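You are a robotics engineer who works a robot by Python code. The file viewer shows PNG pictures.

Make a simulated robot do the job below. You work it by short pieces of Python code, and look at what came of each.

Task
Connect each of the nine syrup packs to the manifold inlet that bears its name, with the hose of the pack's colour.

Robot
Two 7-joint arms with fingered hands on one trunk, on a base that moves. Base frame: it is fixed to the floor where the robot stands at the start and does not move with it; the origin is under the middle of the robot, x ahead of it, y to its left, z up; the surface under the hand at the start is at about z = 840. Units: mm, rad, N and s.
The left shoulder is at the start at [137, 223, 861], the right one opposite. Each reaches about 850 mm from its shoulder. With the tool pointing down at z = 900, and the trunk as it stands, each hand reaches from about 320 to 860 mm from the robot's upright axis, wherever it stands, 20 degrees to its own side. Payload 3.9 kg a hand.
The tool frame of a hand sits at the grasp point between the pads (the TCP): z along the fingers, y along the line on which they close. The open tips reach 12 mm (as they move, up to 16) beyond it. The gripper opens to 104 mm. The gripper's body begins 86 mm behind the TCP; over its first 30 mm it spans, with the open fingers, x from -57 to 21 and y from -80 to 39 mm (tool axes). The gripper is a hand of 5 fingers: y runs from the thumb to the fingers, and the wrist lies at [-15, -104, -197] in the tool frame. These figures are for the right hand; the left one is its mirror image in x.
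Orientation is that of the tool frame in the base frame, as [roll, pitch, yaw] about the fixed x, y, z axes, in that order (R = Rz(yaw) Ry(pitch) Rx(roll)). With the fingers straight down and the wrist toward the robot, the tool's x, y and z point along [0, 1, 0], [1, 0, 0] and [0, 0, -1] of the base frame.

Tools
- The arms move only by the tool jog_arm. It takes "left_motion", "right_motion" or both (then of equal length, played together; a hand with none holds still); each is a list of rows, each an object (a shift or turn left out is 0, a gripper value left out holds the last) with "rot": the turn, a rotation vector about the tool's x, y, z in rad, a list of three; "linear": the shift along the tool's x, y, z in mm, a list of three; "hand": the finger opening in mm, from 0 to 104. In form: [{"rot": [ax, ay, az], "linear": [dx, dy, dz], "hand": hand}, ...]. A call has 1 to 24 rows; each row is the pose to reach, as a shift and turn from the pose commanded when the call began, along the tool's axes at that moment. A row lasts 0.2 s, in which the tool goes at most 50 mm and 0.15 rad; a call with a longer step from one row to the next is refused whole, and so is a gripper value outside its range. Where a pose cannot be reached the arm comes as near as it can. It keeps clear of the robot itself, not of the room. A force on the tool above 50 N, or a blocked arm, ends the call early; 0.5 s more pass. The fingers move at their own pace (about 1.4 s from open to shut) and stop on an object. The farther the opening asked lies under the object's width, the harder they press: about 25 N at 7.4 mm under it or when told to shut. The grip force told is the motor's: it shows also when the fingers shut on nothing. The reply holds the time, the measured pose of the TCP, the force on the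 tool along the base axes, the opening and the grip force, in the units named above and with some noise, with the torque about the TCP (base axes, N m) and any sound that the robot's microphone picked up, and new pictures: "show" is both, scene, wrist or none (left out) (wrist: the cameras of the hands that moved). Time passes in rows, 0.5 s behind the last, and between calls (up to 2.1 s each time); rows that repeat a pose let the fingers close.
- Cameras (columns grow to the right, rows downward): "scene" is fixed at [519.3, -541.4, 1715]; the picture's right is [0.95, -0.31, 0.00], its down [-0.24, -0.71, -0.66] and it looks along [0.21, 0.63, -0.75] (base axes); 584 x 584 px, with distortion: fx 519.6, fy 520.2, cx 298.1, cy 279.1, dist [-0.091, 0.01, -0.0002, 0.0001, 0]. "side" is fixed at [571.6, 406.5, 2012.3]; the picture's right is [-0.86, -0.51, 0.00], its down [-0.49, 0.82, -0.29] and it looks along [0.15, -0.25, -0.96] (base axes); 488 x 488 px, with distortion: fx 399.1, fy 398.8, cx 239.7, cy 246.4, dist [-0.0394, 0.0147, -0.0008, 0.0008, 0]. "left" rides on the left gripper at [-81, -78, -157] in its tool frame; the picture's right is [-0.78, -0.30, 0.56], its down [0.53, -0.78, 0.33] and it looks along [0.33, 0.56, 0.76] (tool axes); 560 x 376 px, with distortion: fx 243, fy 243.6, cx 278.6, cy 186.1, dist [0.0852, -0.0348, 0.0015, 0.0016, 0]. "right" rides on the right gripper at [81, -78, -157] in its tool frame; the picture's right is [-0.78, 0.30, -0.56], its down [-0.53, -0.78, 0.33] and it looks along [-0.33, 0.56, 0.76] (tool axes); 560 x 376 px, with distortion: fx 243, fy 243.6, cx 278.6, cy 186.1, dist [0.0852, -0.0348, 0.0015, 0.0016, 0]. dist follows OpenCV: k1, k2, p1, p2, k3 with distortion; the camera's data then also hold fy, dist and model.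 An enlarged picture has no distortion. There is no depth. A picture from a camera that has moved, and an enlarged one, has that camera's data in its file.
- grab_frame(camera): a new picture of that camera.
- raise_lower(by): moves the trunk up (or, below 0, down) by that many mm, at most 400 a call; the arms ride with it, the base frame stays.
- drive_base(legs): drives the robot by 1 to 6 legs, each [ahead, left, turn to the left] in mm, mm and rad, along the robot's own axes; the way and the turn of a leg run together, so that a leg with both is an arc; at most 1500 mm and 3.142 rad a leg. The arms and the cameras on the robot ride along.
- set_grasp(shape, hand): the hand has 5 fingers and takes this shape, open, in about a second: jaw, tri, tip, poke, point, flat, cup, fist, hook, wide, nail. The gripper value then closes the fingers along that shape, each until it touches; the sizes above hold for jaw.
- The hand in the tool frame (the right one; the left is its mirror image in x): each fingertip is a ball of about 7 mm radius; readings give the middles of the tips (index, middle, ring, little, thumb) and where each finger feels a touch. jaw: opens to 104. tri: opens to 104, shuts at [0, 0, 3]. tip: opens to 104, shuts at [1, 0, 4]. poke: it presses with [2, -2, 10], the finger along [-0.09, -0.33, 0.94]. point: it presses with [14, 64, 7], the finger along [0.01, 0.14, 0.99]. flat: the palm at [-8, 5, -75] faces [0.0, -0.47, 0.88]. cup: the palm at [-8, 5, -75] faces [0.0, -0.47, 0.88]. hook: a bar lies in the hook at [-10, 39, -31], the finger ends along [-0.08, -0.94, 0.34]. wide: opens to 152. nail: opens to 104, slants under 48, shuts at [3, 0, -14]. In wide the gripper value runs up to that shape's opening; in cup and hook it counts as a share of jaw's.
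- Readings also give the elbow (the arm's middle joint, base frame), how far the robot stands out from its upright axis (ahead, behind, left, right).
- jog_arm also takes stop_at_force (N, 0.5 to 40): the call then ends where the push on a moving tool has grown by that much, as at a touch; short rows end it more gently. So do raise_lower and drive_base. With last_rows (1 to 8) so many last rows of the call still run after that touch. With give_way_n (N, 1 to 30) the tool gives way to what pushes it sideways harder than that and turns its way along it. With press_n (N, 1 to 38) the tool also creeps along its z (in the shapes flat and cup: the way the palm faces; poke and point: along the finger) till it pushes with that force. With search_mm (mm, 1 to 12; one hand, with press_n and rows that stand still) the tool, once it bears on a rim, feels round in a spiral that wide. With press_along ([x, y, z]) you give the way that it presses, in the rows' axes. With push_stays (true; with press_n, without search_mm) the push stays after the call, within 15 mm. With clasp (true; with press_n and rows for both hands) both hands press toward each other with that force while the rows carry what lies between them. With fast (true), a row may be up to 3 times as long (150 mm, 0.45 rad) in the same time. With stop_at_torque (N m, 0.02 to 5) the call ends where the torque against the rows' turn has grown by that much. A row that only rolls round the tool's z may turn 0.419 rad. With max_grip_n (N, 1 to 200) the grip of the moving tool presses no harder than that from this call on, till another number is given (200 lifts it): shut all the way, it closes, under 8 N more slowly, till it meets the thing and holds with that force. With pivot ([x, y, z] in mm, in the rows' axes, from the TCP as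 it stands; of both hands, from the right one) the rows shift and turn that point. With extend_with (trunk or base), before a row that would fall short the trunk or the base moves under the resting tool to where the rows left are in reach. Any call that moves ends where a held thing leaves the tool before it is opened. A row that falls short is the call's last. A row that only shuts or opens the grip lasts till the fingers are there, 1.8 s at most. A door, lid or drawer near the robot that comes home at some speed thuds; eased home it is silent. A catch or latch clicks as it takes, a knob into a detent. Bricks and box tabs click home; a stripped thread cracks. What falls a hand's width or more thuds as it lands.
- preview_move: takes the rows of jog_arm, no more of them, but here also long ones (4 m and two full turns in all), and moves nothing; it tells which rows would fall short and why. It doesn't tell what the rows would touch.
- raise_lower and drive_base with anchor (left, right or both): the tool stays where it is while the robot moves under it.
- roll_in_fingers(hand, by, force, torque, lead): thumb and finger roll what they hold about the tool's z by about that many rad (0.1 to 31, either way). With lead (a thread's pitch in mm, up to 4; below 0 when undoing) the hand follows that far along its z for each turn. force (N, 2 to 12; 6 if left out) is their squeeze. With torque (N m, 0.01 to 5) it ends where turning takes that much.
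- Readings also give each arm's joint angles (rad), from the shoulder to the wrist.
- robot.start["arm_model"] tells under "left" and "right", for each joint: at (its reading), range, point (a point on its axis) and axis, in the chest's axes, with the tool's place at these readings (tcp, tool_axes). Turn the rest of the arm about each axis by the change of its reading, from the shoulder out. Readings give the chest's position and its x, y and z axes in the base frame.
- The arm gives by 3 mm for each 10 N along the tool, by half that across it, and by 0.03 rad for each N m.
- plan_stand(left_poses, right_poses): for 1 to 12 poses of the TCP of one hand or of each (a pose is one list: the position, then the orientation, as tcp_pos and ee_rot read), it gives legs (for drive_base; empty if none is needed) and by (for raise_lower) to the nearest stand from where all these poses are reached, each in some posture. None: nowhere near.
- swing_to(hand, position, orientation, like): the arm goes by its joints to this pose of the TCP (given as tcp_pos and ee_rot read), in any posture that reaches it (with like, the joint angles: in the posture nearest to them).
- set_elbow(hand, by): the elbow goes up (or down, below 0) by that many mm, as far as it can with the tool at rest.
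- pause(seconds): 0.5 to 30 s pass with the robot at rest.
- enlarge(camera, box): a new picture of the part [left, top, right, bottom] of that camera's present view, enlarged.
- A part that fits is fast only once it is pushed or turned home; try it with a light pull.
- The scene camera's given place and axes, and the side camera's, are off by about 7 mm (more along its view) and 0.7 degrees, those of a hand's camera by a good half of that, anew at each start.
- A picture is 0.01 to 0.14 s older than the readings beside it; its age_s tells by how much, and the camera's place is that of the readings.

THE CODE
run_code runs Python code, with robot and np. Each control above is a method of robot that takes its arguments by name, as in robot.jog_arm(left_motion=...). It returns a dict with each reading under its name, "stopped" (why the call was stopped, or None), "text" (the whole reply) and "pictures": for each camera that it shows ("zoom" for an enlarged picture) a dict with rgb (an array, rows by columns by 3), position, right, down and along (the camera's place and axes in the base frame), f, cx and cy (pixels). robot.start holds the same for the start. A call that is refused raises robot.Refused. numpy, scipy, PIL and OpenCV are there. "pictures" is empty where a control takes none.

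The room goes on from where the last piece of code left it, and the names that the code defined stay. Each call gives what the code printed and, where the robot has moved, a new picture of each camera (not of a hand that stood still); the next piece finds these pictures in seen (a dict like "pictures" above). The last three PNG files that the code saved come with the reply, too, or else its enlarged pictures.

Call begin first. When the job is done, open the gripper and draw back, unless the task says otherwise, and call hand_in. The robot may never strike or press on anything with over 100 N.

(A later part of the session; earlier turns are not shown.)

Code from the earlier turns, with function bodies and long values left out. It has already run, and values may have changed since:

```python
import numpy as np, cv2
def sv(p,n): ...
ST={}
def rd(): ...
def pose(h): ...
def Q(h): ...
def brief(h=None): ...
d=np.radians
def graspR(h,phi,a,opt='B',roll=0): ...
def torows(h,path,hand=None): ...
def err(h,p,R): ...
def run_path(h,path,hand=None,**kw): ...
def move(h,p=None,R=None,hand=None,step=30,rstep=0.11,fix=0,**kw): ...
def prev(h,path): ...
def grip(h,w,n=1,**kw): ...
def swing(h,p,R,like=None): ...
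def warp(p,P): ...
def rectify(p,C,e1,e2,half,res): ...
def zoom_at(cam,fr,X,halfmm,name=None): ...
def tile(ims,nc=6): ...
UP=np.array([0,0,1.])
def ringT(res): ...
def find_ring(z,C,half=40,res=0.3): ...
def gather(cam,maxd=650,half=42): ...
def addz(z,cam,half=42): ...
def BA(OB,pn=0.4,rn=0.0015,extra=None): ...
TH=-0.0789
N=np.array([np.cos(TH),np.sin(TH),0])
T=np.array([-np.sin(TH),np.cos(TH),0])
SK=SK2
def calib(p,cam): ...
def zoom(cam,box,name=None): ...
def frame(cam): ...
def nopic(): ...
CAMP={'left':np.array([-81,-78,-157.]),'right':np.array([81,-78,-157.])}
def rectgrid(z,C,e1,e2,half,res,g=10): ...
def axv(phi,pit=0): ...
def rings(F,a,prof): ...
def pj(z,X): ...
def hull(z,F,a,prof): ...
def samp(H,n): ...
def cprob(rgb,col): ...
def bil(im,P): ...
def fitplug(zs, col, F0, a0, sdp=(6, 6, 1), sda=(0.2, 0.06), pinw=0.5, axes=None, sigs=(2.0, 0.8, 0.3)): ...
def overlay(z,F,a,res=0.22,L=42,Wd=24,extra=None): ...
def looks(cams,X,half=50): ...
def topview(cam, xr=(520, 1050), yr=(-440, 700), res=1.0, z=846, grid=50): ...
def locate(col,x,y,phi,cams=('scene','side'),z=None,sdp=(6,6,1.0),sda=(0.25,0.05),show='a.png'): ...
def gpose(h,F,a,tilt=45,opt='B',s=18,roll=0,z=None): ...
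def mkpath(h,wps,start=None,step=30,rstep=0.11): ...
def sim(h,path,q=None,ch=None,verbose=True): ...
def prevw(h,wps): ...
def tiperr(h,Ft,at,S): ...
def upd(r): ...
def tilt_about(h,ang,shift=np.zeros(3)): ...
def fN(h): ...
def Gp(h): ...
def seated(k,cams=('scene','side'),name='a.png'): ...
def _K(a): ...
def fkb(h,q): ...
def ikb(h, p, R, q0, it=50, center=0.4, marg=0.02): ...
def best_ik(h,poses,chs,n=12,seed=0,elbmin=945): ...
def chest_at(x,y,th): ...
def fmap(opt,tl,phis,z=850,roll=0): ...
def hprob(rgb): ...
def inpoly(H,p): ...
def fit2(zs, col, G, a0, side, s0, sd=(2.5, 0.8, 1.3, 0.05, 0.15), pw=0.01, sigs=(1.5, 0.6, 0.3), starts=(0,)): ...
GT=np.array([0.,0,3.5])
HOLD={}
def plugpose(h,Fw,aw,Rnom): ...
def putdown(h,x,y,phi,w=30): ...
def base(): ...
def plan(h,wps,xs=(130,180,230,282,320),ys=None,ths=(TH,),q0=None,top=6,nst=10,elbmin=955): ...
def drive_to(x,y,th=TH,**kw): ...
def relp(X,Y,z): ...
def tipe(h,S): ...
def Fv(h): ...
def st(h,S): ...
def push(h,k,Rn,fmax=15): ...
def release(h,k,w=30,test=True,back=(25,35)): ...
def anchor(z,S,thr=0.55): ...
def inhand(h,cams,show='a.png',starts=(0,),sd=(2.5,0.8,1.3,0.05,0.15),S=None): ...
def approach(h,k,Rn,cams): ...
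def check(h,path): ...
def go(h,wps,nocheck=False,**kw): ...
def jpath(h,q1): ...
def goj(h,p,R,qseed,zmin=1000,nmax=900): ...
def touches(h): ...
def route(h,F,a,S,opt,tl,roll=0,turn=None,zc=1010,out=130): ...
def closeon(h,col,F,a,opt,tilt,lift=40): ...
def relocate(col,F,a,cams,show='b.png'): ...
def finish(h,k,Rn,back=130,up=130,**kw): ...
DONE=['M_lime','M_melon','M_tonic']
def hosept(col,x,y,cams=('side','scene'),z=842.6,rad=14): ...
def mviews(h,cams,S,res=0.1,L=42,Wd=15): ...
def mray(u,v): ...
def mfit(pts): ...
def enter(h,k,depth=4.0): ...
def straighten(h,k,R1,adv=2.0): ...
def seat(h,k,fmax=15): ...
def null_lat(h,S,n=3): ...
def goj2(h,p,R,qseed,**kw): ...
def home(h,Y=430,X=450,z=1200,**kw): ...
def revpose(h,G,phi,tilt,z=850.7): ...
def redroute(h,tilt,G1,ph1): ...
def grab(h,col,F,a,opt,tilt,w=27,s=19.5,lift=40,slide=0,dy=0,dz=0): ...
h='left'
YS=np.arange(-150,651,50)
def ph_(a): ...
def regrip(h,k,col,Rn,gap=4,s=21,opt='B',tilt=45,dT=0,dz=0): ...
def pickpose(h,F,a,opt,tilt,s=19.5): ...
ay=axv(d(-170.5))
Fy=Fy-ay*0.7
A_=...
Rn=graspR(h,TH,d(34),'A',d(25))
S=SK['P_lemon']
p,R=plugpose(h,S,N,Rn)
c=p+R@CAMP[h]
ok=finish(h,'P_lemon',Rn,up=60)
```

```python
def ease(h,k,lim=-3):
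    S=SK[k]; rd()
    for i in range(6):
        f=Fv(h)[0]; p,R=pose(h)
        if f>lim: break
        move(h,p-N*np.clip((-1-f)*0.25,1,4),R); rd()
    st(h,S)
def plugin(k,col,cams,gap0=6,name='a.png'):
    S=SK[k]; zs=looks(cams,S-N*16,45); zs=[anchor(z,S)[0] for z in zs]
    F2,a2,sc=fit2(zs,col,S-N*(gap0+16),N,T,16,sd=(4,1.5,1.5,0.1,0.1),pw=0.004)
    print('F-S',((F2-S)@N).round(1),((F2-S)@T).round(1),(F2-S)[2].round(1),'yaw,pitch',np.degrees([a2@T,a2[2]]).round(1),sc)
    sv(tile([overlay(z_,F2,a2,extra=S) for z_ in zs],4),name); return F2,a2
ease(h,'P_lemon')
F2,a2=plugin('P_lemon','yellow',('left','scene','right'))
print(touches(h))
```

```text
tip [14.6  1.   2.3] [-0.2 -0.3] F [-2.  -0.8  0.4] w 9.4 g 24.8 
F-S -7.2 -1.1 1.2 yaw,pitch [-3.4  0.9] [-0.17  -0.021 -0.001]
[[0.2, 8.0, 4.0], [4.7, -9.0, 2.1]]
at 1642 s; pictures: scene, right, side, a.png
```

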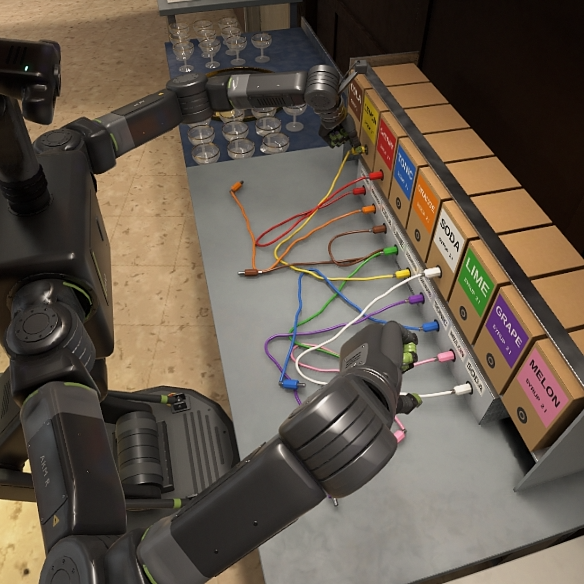

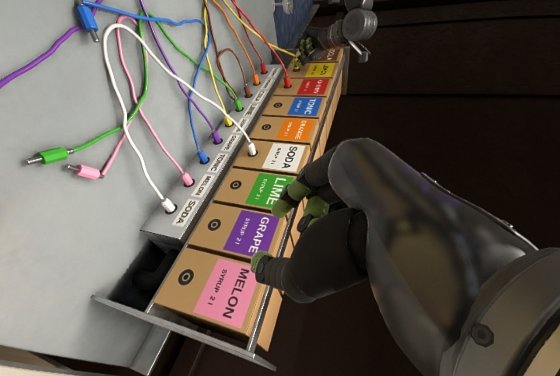

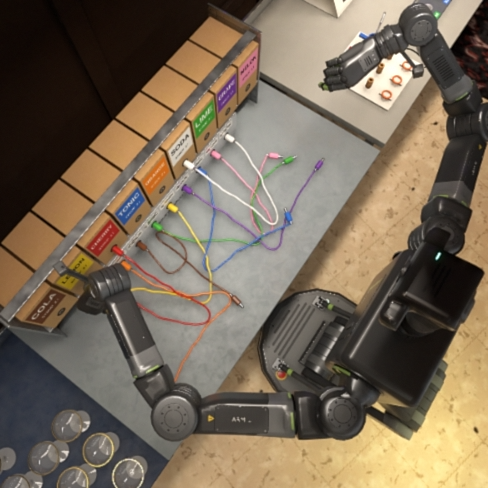

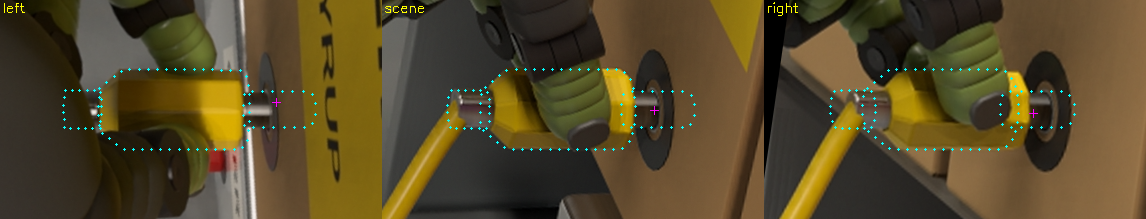

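```python
def regrip2(h,k,Rn,gap=6,s=21,w=22,dT=0,dz=0):
    S=SK[k]; G=S-N*(gap+s)+T*dT+UP*dz; pg=G-Rn@GT
    grip(h,w)
    move(h,pg,Rn,step=3,rstep=0.03,stop_at_force=3,fix=1); rd(); print('err',(pose(h)[0]-pg).round(1),Fv(h),touches(h))
    grip(h,0,3); p,R=pose(h); at=R.T@N
    HOLD[h].update(Ft=GT+at*((S-N*gap-(p+R@GT))@N),at=at); st(h,S); print(touches(h))
def seat(h,k,fmax=17):
    S=SK[k]; snap=False
    for i in range(9):
        e=tipe(h,S)[0]; f=Fv(h); p,R=pose(h); lat=np.clip(f[1:]*0.2,-0.7,0.7)
        r=move(h,p+N*(3.5 if not snap else 2.5)+T*lat[0]+UP*lat[1],R,step=1,stop_at_force=12); snap|='snap' in str(r.get('heard','')); st(h,S)
        if -Fv(h)[0]>(fmax if not snap else 11.5): break
        if tipe(h,S)[0][0]>21: break
    print('snap',snap); return snap
regrip2(h,'P_lemon',graspR(h,TH,d(34),'A',d(25)),gap=7,s=20)
if ST[h+'_gripper_width']>6: ok=seat(h,'P_lemon')
```

```text
err [ 1.2  0.5 -1.3] [ 0.104 -0.303  0.11 ] []
  tip [ 8.   0.8 -1.4] [0. 0.] F [-0.4  0.5 -0. ] w 11.2 g 24.7 
[[-0.8, 7.8, 4.3], [0.1, -9.6, 3.0]]
  tip [ 8.2 -0.  -0.8] [-0.  -0.1] F [-4.7  1.7 -0.1] w 11.1 g 24.9 
  tip [10.9  2.  -0.4] [ 0.2 -0.2] F [-8.6  0.5 -0.4] w 11.1 g 24.7 
  tip [12.9  0.6 -0.3] [ 0.1 -0.2] F [-8.9  2.2  0.3] w 10.9 g 24.9 
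  tip [15.5  0.9  0.2] [ 0.  -0.3] F [-15.1  -0.8  -0.3] w 10.9 g 25.5 snap
snap True
at 1652 s; pictures: scene, left, side
```

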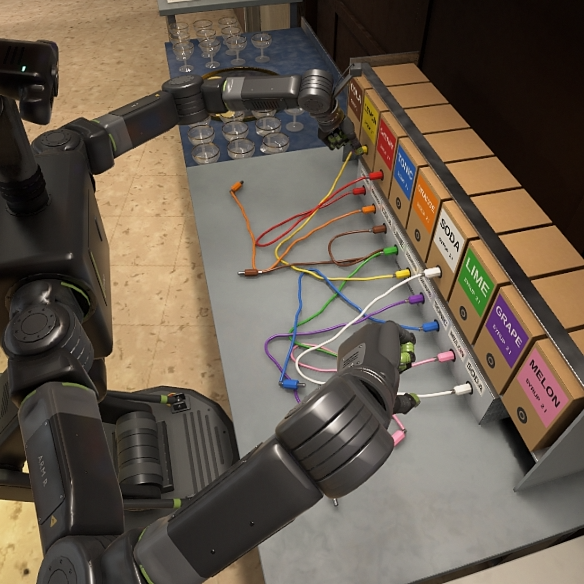

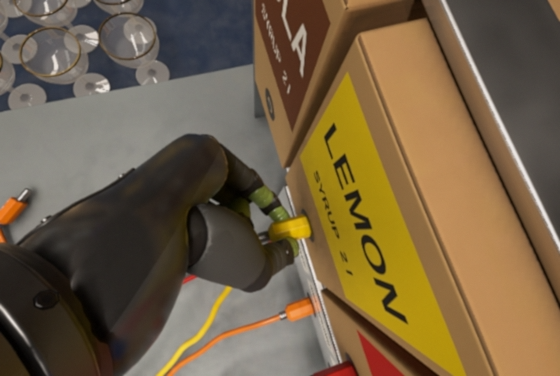

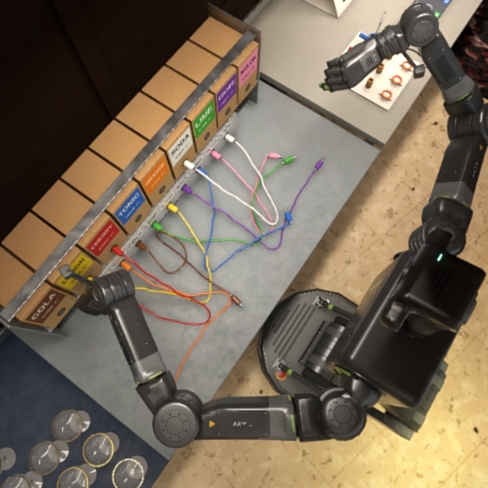

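```python
def done(h,k,up=70):
    release(h,k); DONE.append(k)
    p,R=pose(h); go(h,[(p-N*130+UP*up,R)])
done(h,'P_lemon')
home('left',Y=520,X=330,z=1180)
drive_to(285,40)
seated('P_lemon',name='c.png')
sv(topview('side',(560,1050),(-120,650),0.7),'a.png'); sv(topview('scene',(560,1050),(-120,650),0.7),'b.png')
```

```text
SHORT left [4.258 0.005]
pull test
  tip [12.4  1.1 -0.4] [-0.   0.2] F [ 4.  -0.5 -0.4] w 10.8 g 25.2 
jpath min z 1092 max N 801
left q [ 1.58  1.43 -0.98  1.76  1.75 -1.72  0.38]
jpath min z 1105 max N 666
left q [ 1.77  1.79 -1.07  1.58  2.34 -1.57 -1.8 ]
base [288.3    39.2    -0.059] None
at 1676 s; pictures: scene, right, left, side, c.png, a.png, b.png
```

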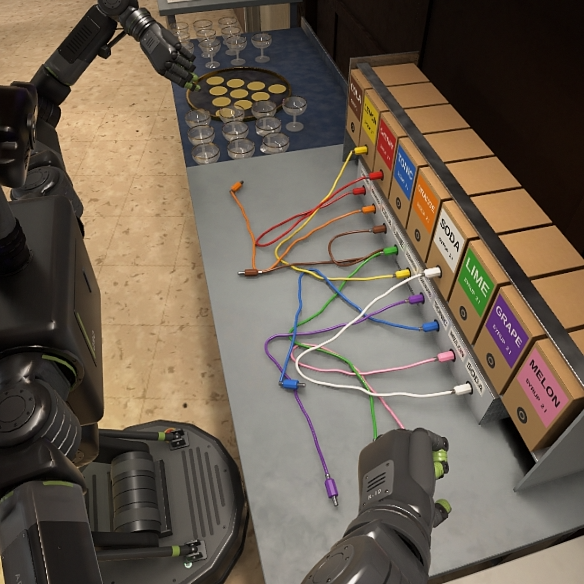

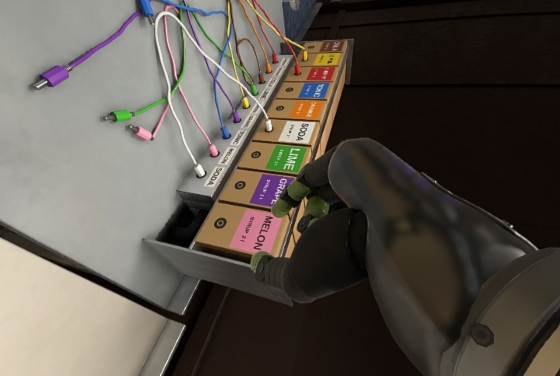

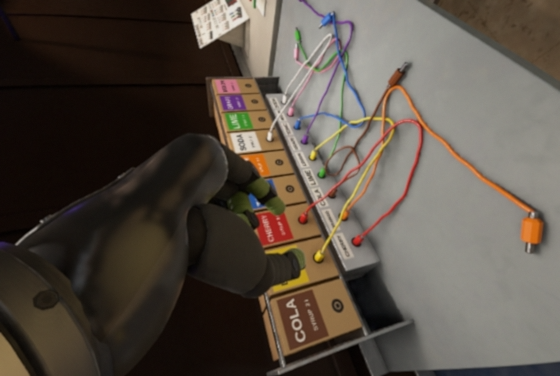

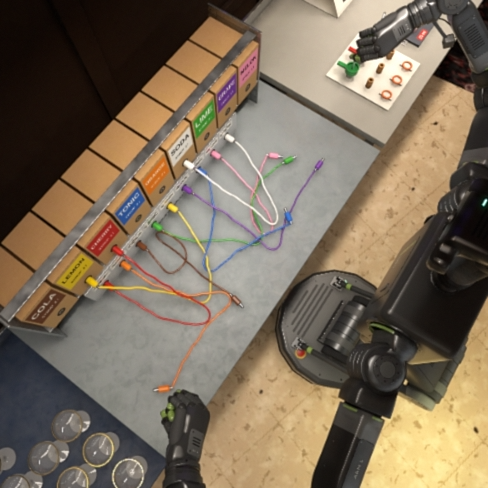

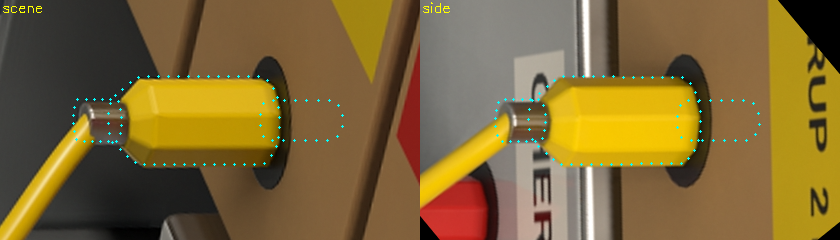

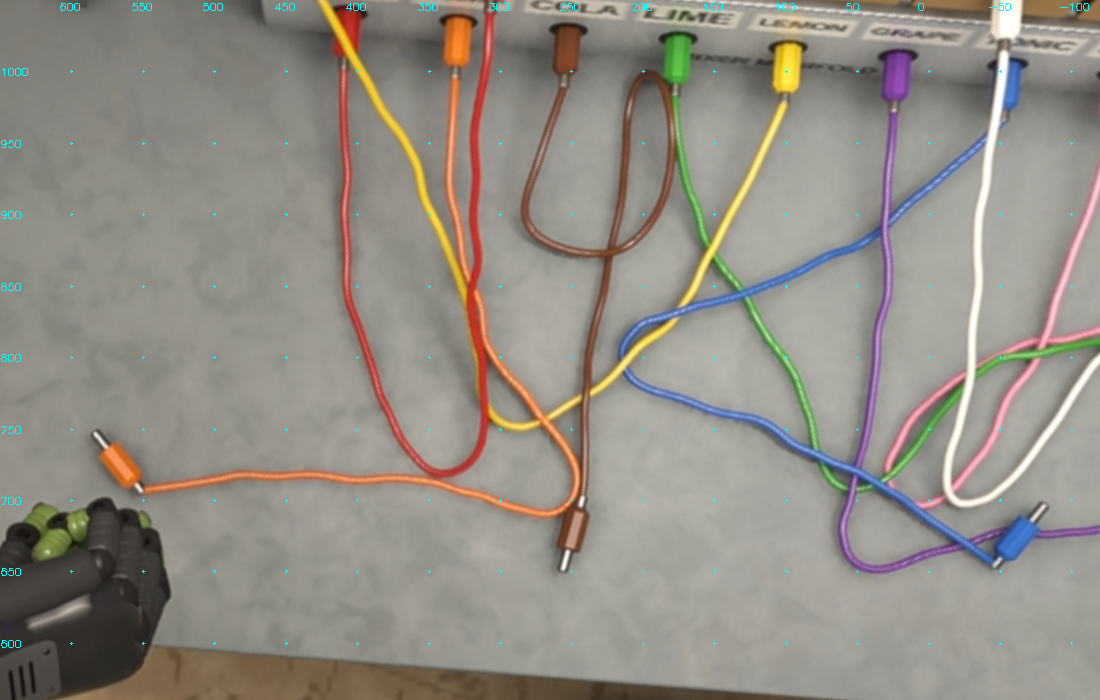

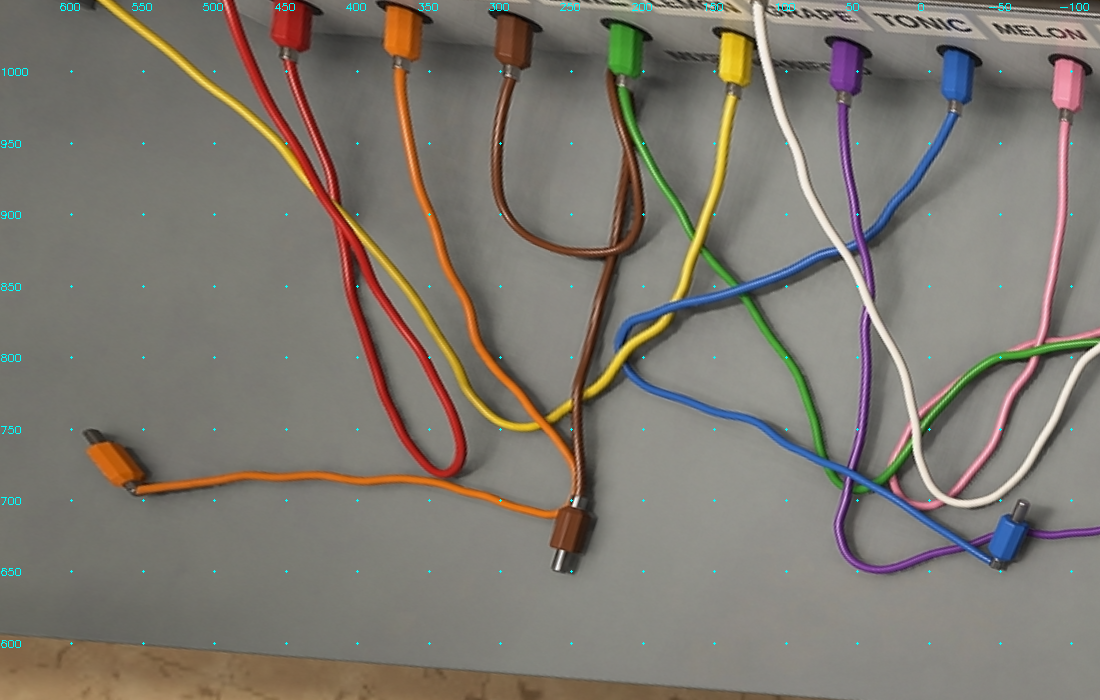

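```python
Fb,ab,ims=locate('brown',679,248,164)
b=base(); one=dict(xs=(b[0],),ys=(b[1],),ths=(b[2],),top=1,nst=30)
_,q0=plan('left',route('left',Fb,ab,SK['P_cola'],'A',36,25,turn=ph_(ab)-360),**one)
plan('left',route('left',Fb,ab,SK['P_cola'],'A',36,25,turn=ph_(ab)-360),ys=YS,top=3)
```

```text
brown F [665.086 252.398 848.197] C [680.639 248.643 848.101] phi 166.4 pit 0.3 [0.662 0.456]
[288.3   39.2   -0.06] m 0.19 [ 1.55  0.84 -1.61  1.38  2.36 -1.71 -0.97] -> [ 1.71  0.79 -1.48  0.65  1.28 -1.15  1.77]
[320.   200.    -0.08] m 0.40 [ 1.37  0.58 -1.34  1.53  2.2  -1.54 -0.59] -> [ 1.69  0.86 -1.47  1.29  1.09 -1.37  2.35]
[320.   150.    -0.08] m 0.36 [ 1.39  0.71 -1.38  1.57  2.24 -1.57 -0.67] -> [ 1.67  0.92 -1.43  1.22  1.11 -1.33  2.22]
[282.   250.    -0.08] m 0.38 [ 1.46  0.4  -1.45  1.27  2.26 -1.53 -0.67] -> [ 1.73  0.67 -1.55  1.09  1.13 -1.33  2.36]
[288.3   39.2   -0.06] m 0.18 [ 1.54  0.84 -1.59  1.38  2.35 -1.71 -0.97] -> [ 1.71  0.79 -1.48  0.65  1.28 -1.15  1.77]
at 1676 s; pictures: a.png
```

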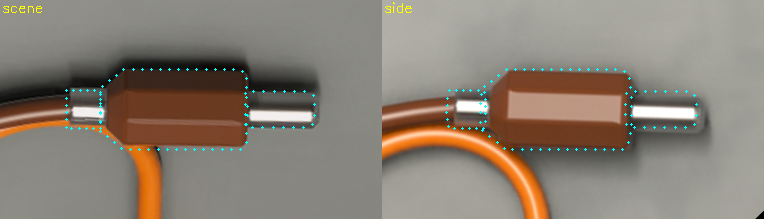

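```python
drive_to(312,150)
Fb[2]=847.8; ab=axv(d(165.5)); Fb=Fb-ab*0.3
pg,Rg=pickpose(h,Fb,ab,'A',37,12)
goj2(h,pg+UP*200+N*20,Rg,np.array([1.39,0.71,-1.38,1.57,2.24,-1.57,-0.67]))
grip(h,24)
go(h,[(pg+UP*45,Rg)],stop_at_force=5,fix=1)
ok=grab(h,'brown',Fb,ab,'A',37,w=24,s=12,lift=35,slide=5,dy=1)
if ok: ims=inhand(h,('left','scene','side'))
```

```text
base [308.2   157.9    -0.062] None
jpath min z 1053 max N 720
left q [ 1.64  0.63 -1.42  1.42  2.44 -1.72 -0.6 ]
at grasp [1.6 1.  2.7] [0.8, 0.2, 0.3] []
at grasp [-2.2  0.4 -1.4] [1.2, 0.3, 3.0] [[5.0, 19.4, 11.0], [5.0, -21.8, 12.7]]
closed w 10.9 g 11.4 F [-0.5, 0.2, 1.3] [[-0.6, 8.5, 3.5], [-1.3, -8.8, 2.5]]
STOP stopped in row 1 (left hand): the held thing left the tool; the commanded pose is now the measured one
closed w 21.8 g 0.2 F [0.8, -0.5, 3.2] [[6.0, -20.0, 12.8]]
closed w 10.5 g 11.0 F [-0.7, 0.6, 1.7] [[-2.1, 7.1, 4.8], [0.8, -10.4, 2.7]]
lifted w 11.5 g 11.0 F [0.2, 0.6, 0.6] [[-2.3, 6.8, 4.3], [-0.1, -10.1, 2.7]]
inhand s 13.9 off [ 0.4 -2.2  0.8] tilt 33.0 yaw 2.2 tip [-23.8  -1.1  20. ] [ 0.26  0.2  -0.2 ]
at 1712 s; pictures: scene, right, left, side, a.png
```

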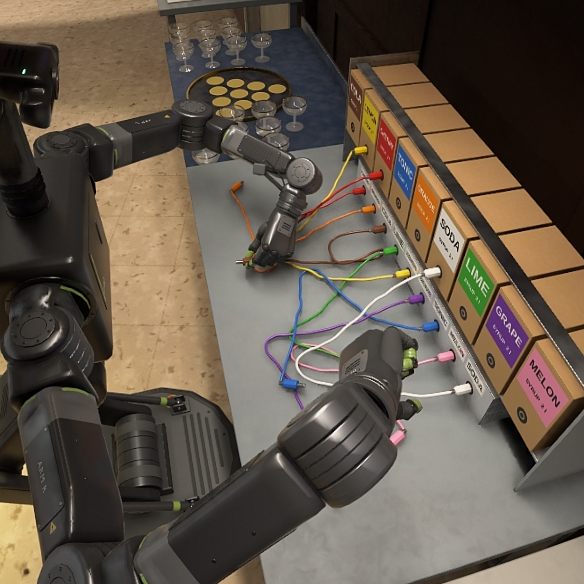

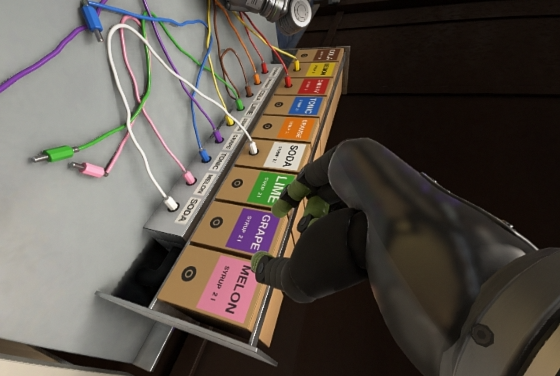

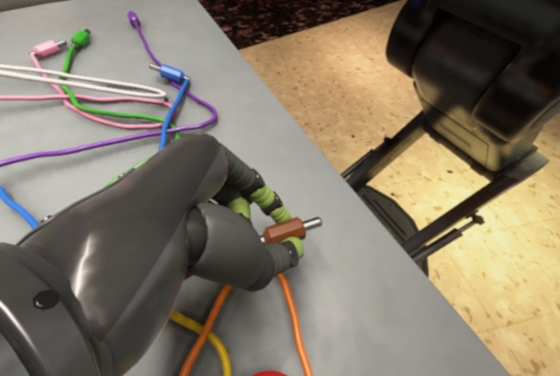

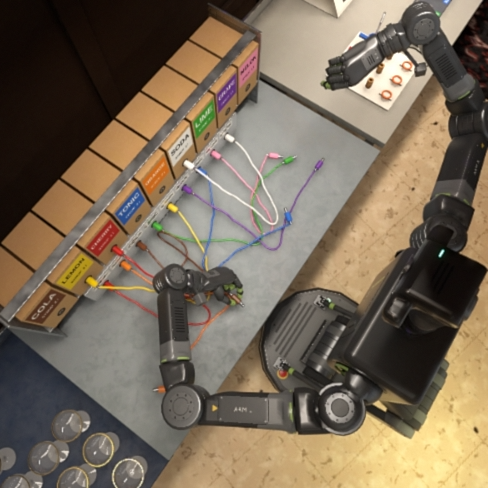

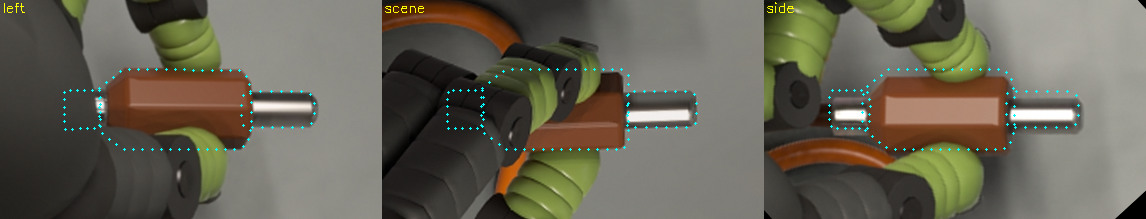

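```python
putdown(h,668,205,182,w=25)
Fb,ab,ims=locate('brown',668,205,182,cams=('scene','side'))
print(Q(h))
```

```text
brown F [653.656 206.877 847.22 ] C [669.629 206.798 848.144] phi 179.7 pit -3.3 [0.809 0.562]
[ 1.398  0.724 -1.487  1.693  2.194 -1.236 -0.501]
at 1720 s; pictures: scene, left, side, a.png
```

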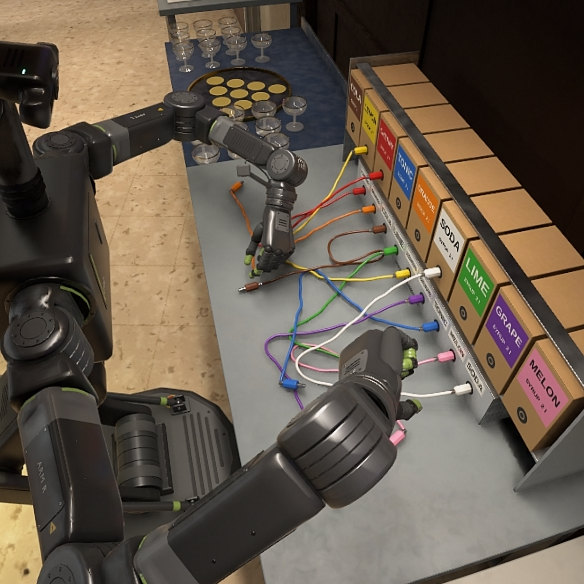

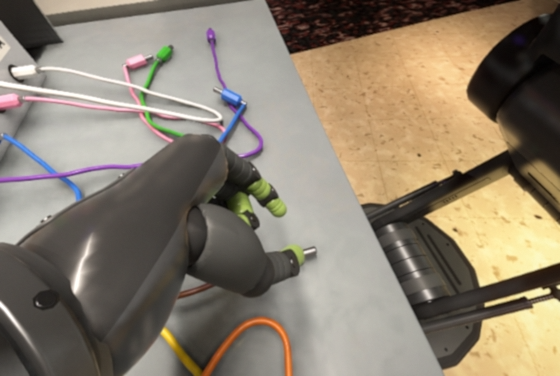

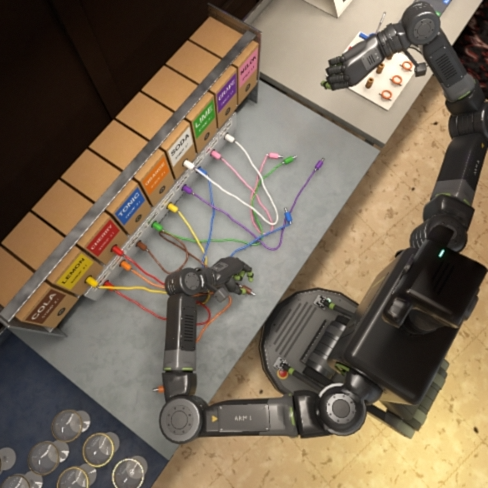

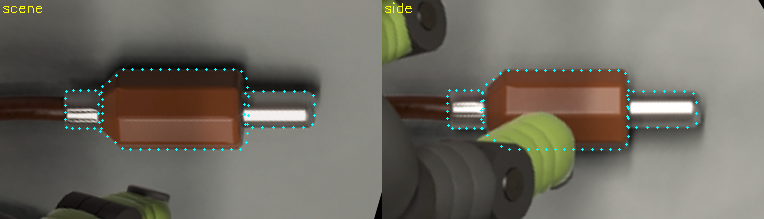

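```python
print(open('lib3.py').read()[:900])
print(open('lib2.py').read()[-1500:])
P=[]
for i in range(8):
    rd(); P.append(pose(h)[0])
P=np.array(P); print(P.round(1),P.std(0))
nopic()
```

```text
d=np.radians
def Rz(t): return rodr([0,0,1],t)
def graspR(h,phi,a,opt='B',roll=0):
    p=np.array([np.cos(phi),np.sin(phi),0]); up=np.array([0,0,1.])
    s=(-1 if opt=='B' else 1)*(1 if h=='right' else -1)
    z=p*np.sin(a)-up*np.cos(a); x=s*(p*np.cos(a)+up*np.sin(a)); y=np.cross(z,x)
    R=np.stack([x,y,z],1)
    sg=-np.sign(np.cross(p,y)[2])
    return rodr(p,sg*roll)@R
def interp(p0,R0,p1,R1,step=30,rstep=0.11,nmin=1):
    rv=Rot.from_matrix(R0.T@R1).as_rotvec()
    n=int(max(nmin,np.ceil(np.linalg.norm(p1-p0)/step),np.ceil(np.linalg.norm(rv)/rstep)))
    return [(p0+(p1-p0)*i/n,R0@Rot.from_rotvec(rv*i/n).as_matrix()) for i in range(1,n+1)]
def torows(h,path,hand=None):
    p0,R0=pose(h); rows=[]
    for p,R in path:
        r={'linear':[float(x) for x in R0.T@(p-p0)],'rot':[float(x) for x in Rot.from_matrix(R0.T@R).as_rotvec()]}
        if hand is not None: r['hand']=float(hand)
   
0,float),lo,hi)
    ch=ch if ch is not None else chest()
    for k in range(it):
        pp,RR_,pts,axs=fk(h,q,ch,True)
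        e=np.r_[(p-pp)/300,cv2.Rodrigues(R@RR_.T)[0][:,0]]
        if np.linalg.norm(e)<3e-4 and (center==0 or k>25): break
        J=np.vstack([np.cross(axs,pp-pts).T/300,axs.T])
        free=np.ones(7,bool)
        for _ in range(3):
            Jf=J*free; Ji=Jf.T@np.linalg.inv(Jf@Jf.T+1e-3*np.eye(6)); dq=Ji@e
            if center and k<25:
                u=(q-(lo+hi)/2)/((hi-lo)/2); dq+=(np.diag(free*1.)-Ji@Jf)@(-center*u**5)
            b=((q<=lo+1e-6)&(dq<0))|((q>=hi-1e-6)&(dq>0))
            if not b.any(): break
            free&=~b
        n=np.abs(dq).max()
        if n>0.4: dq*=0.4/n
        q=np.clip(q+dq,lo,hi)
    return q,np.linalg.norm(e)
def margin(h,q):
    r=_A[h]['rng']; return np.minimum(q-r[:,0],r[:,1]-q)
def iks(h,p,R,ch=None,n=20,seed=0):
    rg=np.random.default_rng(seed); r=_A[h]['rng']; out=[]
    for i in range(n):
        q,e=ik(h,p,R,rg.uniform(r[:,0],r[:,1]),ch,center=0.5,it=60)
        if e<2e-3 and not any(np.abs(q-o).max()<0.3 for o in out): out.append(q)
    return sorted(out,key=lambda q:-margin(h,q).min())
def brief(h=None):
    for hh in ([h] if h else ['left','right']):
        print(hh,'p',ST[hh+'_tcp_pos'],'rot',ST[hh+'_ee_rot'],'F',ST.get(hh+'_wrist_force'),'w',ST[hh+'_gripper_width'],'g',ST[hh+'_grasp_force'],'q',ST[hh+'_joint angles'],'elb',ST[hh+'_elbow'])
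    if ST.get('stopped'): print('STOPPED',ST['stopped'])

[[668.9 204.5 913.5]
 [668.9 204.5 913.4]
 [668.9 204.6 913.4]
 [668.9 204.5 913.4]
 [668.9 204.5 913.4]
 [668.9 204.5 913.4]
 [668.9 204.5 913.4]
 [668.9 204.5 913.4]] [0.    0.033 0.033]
at 1724 s; pictures: scene, side, a.png
```

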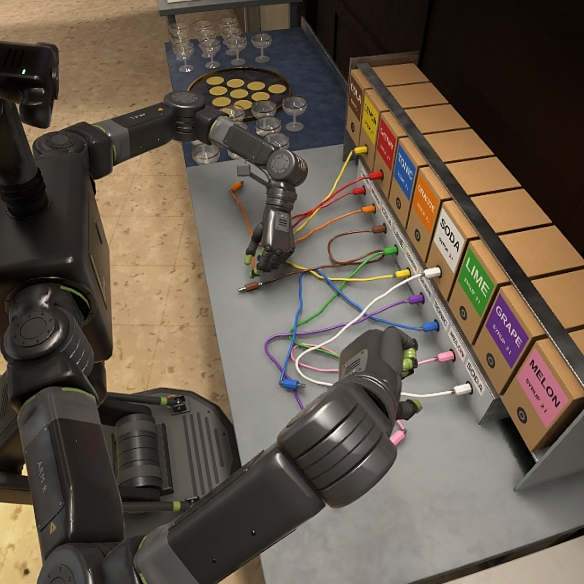

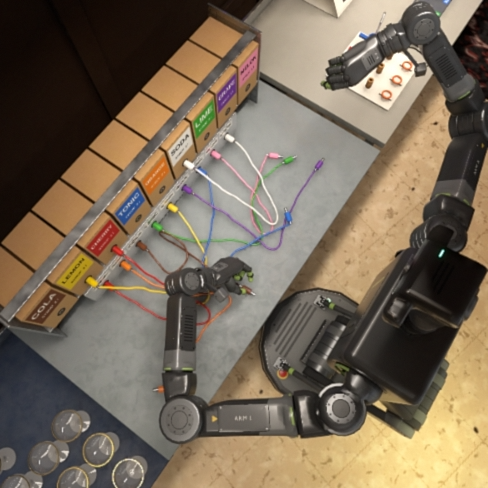

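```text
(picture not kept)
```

```python
def settle(h,p,R,tz=0.6,txy=1.6,n=8,f=4):
    for i in range(n):
        e=pose(h)[0]-p
        if abs(e[2])<tz and np.hypot(e[0],e[1])<txy: break
        r=move(h,p,R,stop_at_force=f); rd()
    return pose(h)[0]-p
def closeon(h,col,F,a,opt,tilt,lift=40):
    for i in range(2):
        if not any(t[2]>9 for t in touches(h)): break
        p,R=pose(h); move(h,p+UP*1.0,R); rd()
    grip(h,0,3); p,R=pose(h)
    print('closed w',ST[h+'_gripper_width'],'g',ST[h+'_grasp_force'],'F',ST[h+'_wrist_force'],touches(h))
    Ft=R.T@(F-p); at=R.T@a; s=(Ft-GT)@at; at[1]=0; at/=np.linalg.norm(at); off=Ft-at*s-GT; off[1]=0
    HOLD[h]=dict(col=col,Ft=GT+at*s+off,at=at,opt=opt,tilt=tilt)
    if ST[h+'_grasp_force']<20: print('WEAK'); return False
    move(h,p+UP*lift,R,step=8,stop_at_force=6)
    print('lifted w',ST[h+'_gripper_width'],'g',ST[h+'_grasp_force'],'F',ST[h+'_wrist_force'],touches(h))
    return True
def grab(h,col,F,a,opt,tilt,w=27,s=19.5,lift=40,slide=0,dy=0,dz=0):
    pg,Rg=pickpose(h,F,a,opt,tilt,s); pg=pg+UP*dz; ah=np.r_[a[:2],0]; off=Rg[:,1]*dy
    if abs(ST[h+'_gripper_width']-w)>3.5: grip(h,w)
    move(h,pg+UP*28+ah*slide+off,Rg,fix=2,stop_at_force=5)
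    r=move(h,pg+UP*2.5+ah*slide+off,Rg,step=5,stop_at_force=4)
    if r['stopped']: brief(h); print(touches(h),pg); return False
    if slide: move(h,pg+UP*2+off,Rg,step=3,stop_at_force=4)
    e=settle(h,pg,Rg); print('at grasp',e.round(1),ST[h+'_wrist_force'],touches(h))
    return closeon(h,col,F,a,opt,tilt,lift)
Fb[2]=847.8; ab=axv(d(179.7)); Fb=Fb-ab*0.4
ok=grab(h,'brown',Fb,ab,'A',36,w=25,s=20,lift=35,dz=-0.3)
if ok: ims=inhand(h,('left','scene','side'))
```

```text
at grasp [-0.4 -1.2  0.6] [0.1, -0.1, -0.4] []
closed w 10.9 g 24.8 F [-1.5, 0.0, 1.1] [[-1.5, 6.8, 3.8], [0.5, -8.8, 2.1]]
lifted w 10.9 g 24.5 F [0.7, 0.8, 0.3] [[-0.9, 6.6, 3.9], [0.5, -8.8, 1.8]]
inhand s 19.8 off [ 2.  -2.9  2.3] tilt 37.7 yaw -2.8 tip [-25.6  -4.7  27.1] [0.26 0.17 0.16]
at 1736 s; pictures: scene, left, side, a.png
```

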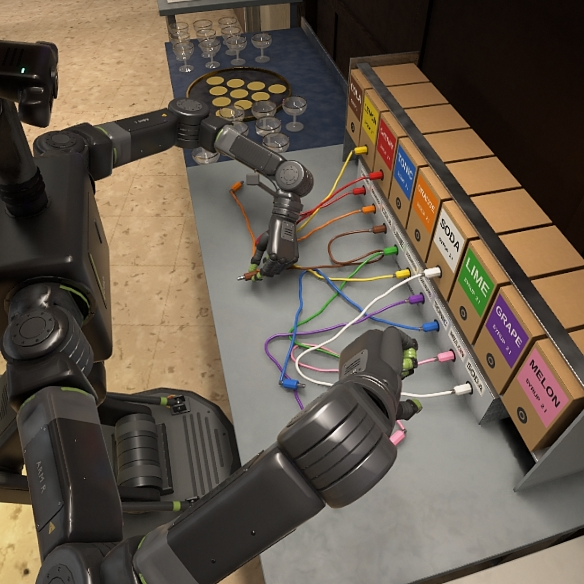

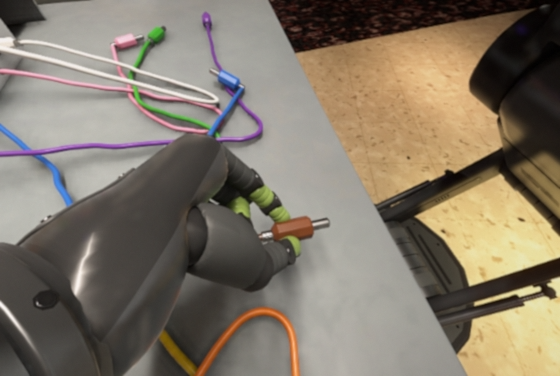

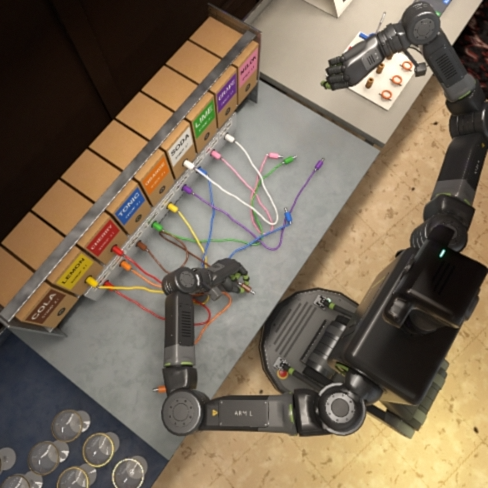

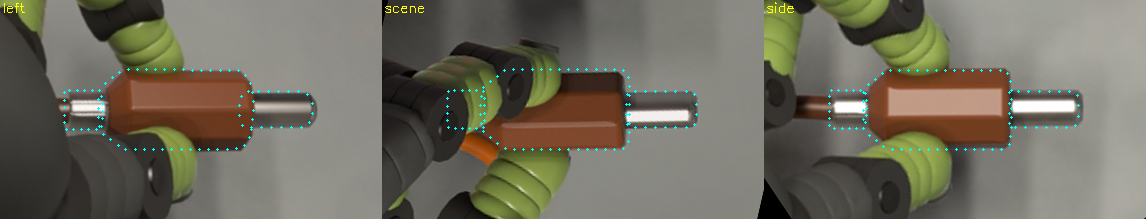

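```python
go(h,[((690,240,960),A_(-160,0,36)),((720,320,1030),A_(-120,8,36)),((770,420,1040),A_(-75,16,36))],stop_at_force=3.5)
brief(h)
```

```text
SHORT left [4.105 0.009]
SHORT left [4.198 0.007]
left p [768.6, 420.6, 1038.6] rot [-2.802, 0.597, 2.027] F [-0.8, 0.5, 0.3] w 10.5 g 25.0 q [1.669, 1.449, -1.405, 2.026, 1.634, -1.091, 1.208] elb [431.0, 693.8, 1155.5]
at 1750 s; pictures: scene, left, side
```

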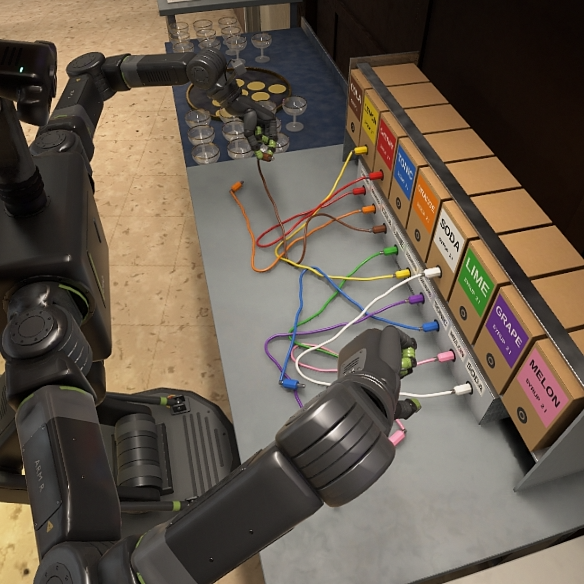

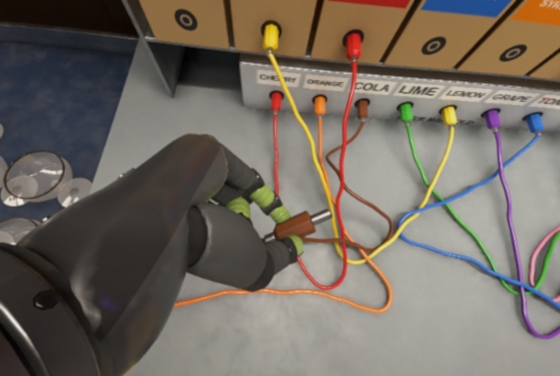

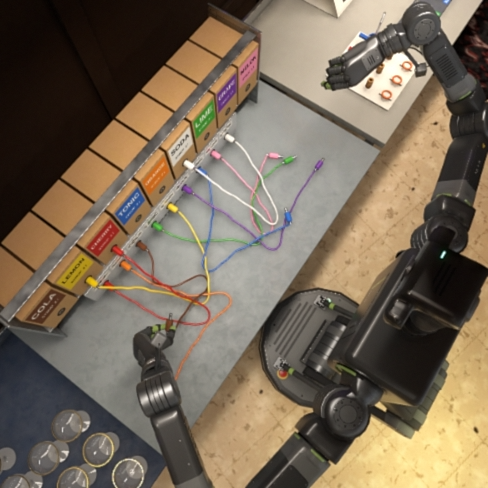

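```python
go(h,[((830,485,1020),A_(-35,21,34)),((890,530,1000),A_(-4.5,25,32))],stop_at_force=3.5)
ims=inhand(h,('left','scene','side'),starts=(-0.5,-0.35,-0.2,0,0.2,0.35),sd=(3,1.5,2,0.08,0.4))
brief(h)
```

```text
inhand s 22.3 off [ 0.5 -1.3  2. ] tilt 14.6 yaw -0.4 tip [-35.6  -1.6  14.9] [0.08 0.23 0.12]
left p [889.9, 529.3, 998.7] rot [-2.638, 0.493, -2.959] F [0.0, 0.1, -0.8] w 10.5 g 24.8 q [1.597, 1.187, -1.412, 1.707, 1.131, -1.445, 2.375] elb [507.9, 658.9, 1146.6]
at 1759 s; pictures: scene, left, side, a.png
```

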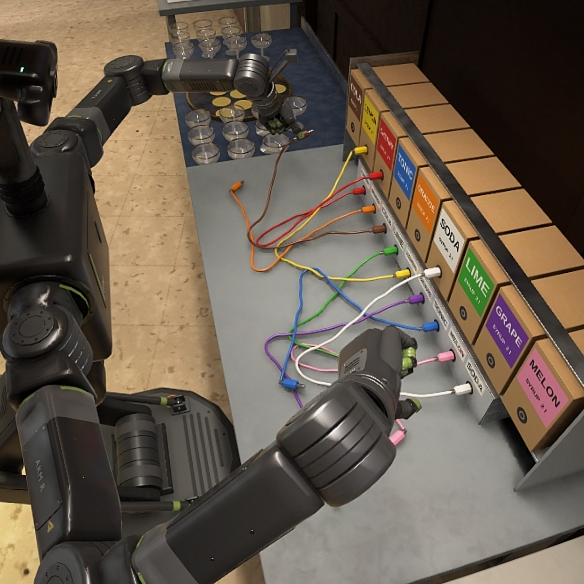

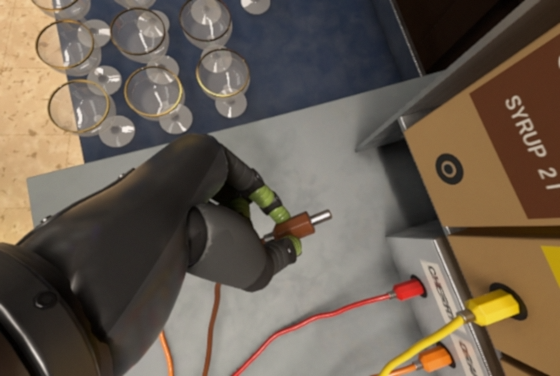

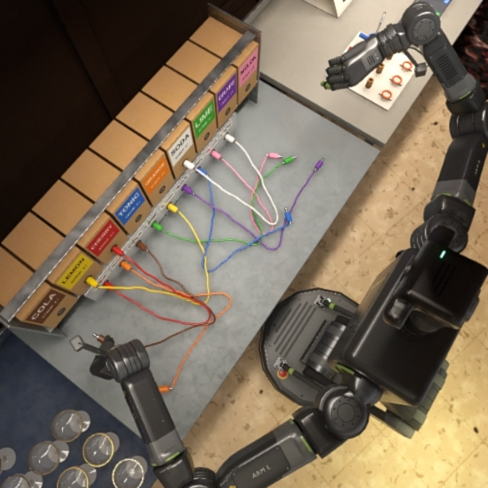

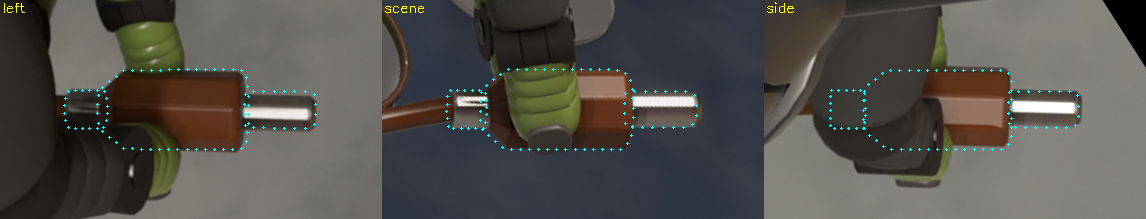

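```python
S=SK['P_cola']; Rn=graspR(h,TH,d(20),'A',d(25)); p,R=plugpose(h,S,N,Rn); c=p+R@CAMP[h]; print('cam N',c@N,'z',c[2],'y',c[1])
C=SK['P_lemon']+N*40; C[2]=1145
zs=looks(('scene','side','right'),C,110)
o=[]
for z_ in zs:
    im=rectify(z_,C,-T,-N,70,0.35); n=im.shape[0]//2
    for k in range(-60,61,10):
        yy=int(n-k/0.35); cv2.line(im,(0,yy),(25,yy),(0,255,255),1); cv2.putText(im,'%d'%(C@N+k),(28,yy+4),0,0.35,(0,255,255),1)
    o.append(im); print(z_['cam'],z_['position']@N,z_['position'][2])
sv(tile(o,3),'a.png')
```

```text
cam N 1008.3783929165464 z 1188.0183623794928 y 530.598639425239
scene 559.4448330009594 1725.766159280235
side 539.2451381598426 2019.5741229572336
right 593.3898283271053 1254.896998912805
at 1759 s; pictures: a.png
```

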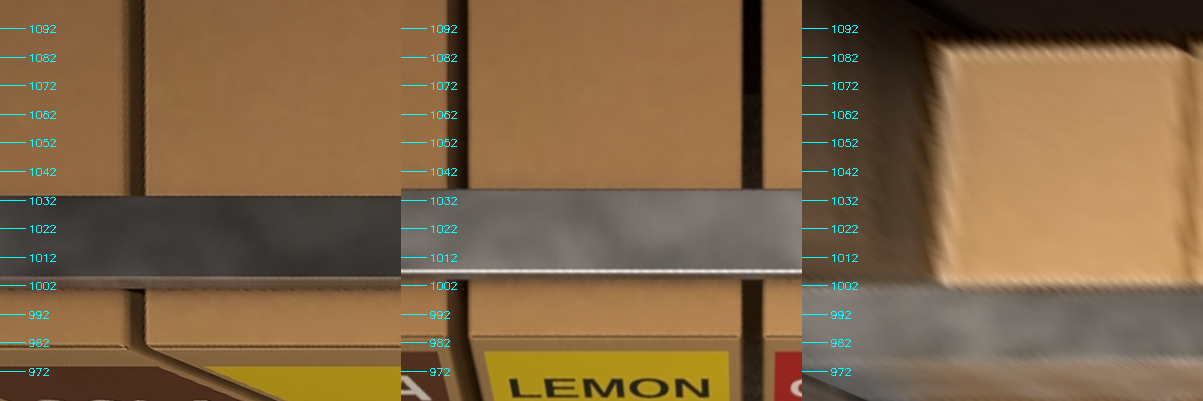

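```python
ims=approach(h,'P_cola',Rn,('left','scene','side'))
brief(h)
```

```text
anchor [('left', 1.7), ('scene', 0.3), ('side', 0.3)]
inhand s 22.3 off [ 0.5 -0.8  1.8] tilt 13.9 yaw -2.3 tip [-35.7  -2.3  14.3] [ 0.12  0.22 -0.3 ]
anchor [('left', None), ('scene', 0.5), ('side', None)]
inhand s 22.2 off [ 0.6 -2.6  2.1] tilt 13.7 yaw -2.4 tip [-35.5  -4.2  14.4] [0.09 0.2  0.01]
  tip [-5.3 -1.9  2.6] [0.1 0.5] F [-0.6  0.1 -0.5] w 10.5 g 24.7 
left p [993.8, 532.1, 1000.9] rot [-2.703, 0.208, -3.079] F [-0.9, 0.0, -0.8] w 10.5 g 24.7 q [1.712, 0.658, -1.461, 0.737, 1.253, -1.562, 1.778] elb [635.3, 540.1, 1170.8]
at 1768 s; pictures: scene, left, side, a.png
```

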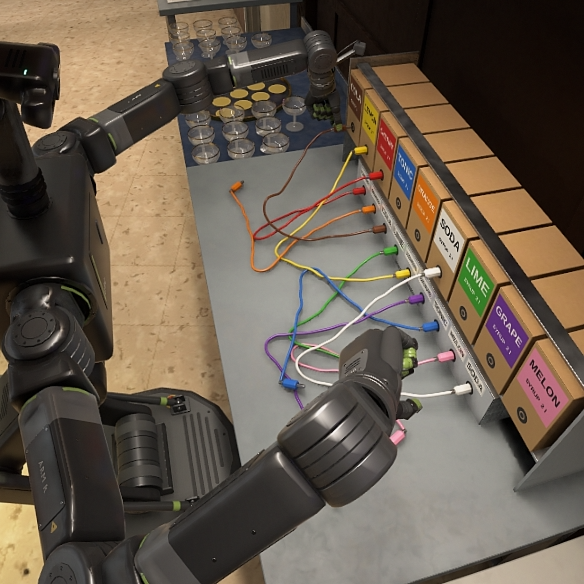

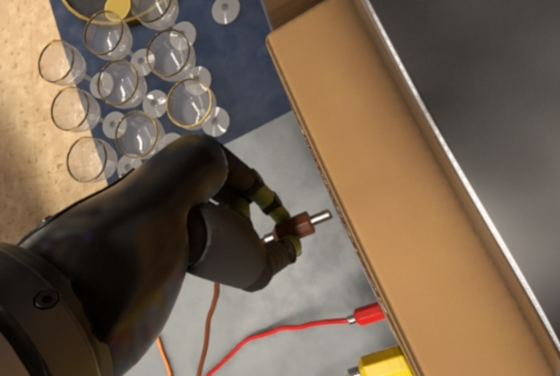

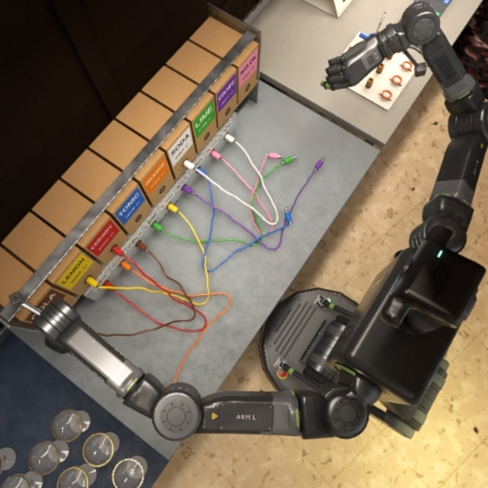

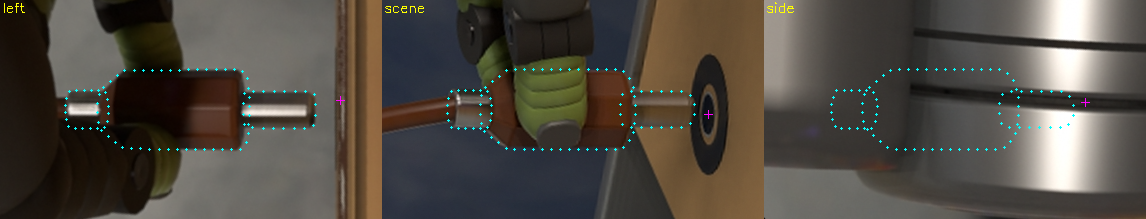

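```python
HOLD[h]['Ft']=HOLD[h]['Ft']+np.array([0,1.7,0])
def enter2(h,k,Rn,cams=('scene',)):
    S=SK[k]; p,R=plugpose(h,S-N*18,N,Rn)
    for i in range(6):
        move(h,p,R,stop_at_force=4); rd(); e=tipe(h,S)[0]
        if np.hypot(e[1],e[2])<0.9: break
    st(h,S); H=HOLD[h]; p,R=pose(h); F=p+R@H['Ft']; a=R@H['at']
    zs=[anchor(z,S)[0] for z in looks(cams,S-N*15,45)]
    sv(tile([overlay(z_,F,a,extra=S) for z_ in zs],4),'a.png')
    e=tipe(h,S)[0]
    r=move(h,p+N*(8.5-e[0])-T*e[1]*0.7-UP*e[2]*0.7,R,step=1.5,stop_at_force=6); rd(); st(h,S)
    return tipe(h,S)[0][0]>3
ok=enter2(h,'P_cola',Rn,('scene','right'))
if ok: ok=seat(h,'P_cola',fmax=15)
```

```text
tip [-2.5 -0.4  0.7] [-0.2  0.1] F [-0.2 -0.1 -0. ] w 10.5 g 25.0 
  tip [ 5.8  2.1 -0.7] [-0.1 -0.1] F [-4.4 -0.  -0.5] w 10.5 g 25.4 
  tip [ 9.   0.9 -1.8] [-0.2 -0. ] F [-4.7  0.4 -0.7] w 10.3 g 24.7 
  tip [10.5 -0.3 -1.2] [ 0.1 -0.2] F [-8.1  1.7 -0.3] w 10.3 g 24.2 
  tip [12.1  1.  -0.3] [-0.1 -0.3] F [-14.   -1.6  -0.8] w 10.5 g 24.8 
  tip [15.1  2.1 -1.4] [ 0.2 -0.4] F [-16.5  -2.1  -0.1] w 10.6 g 25.3 
snap False
at 1778 s; pictures: scene, right, left, side, a.png
```

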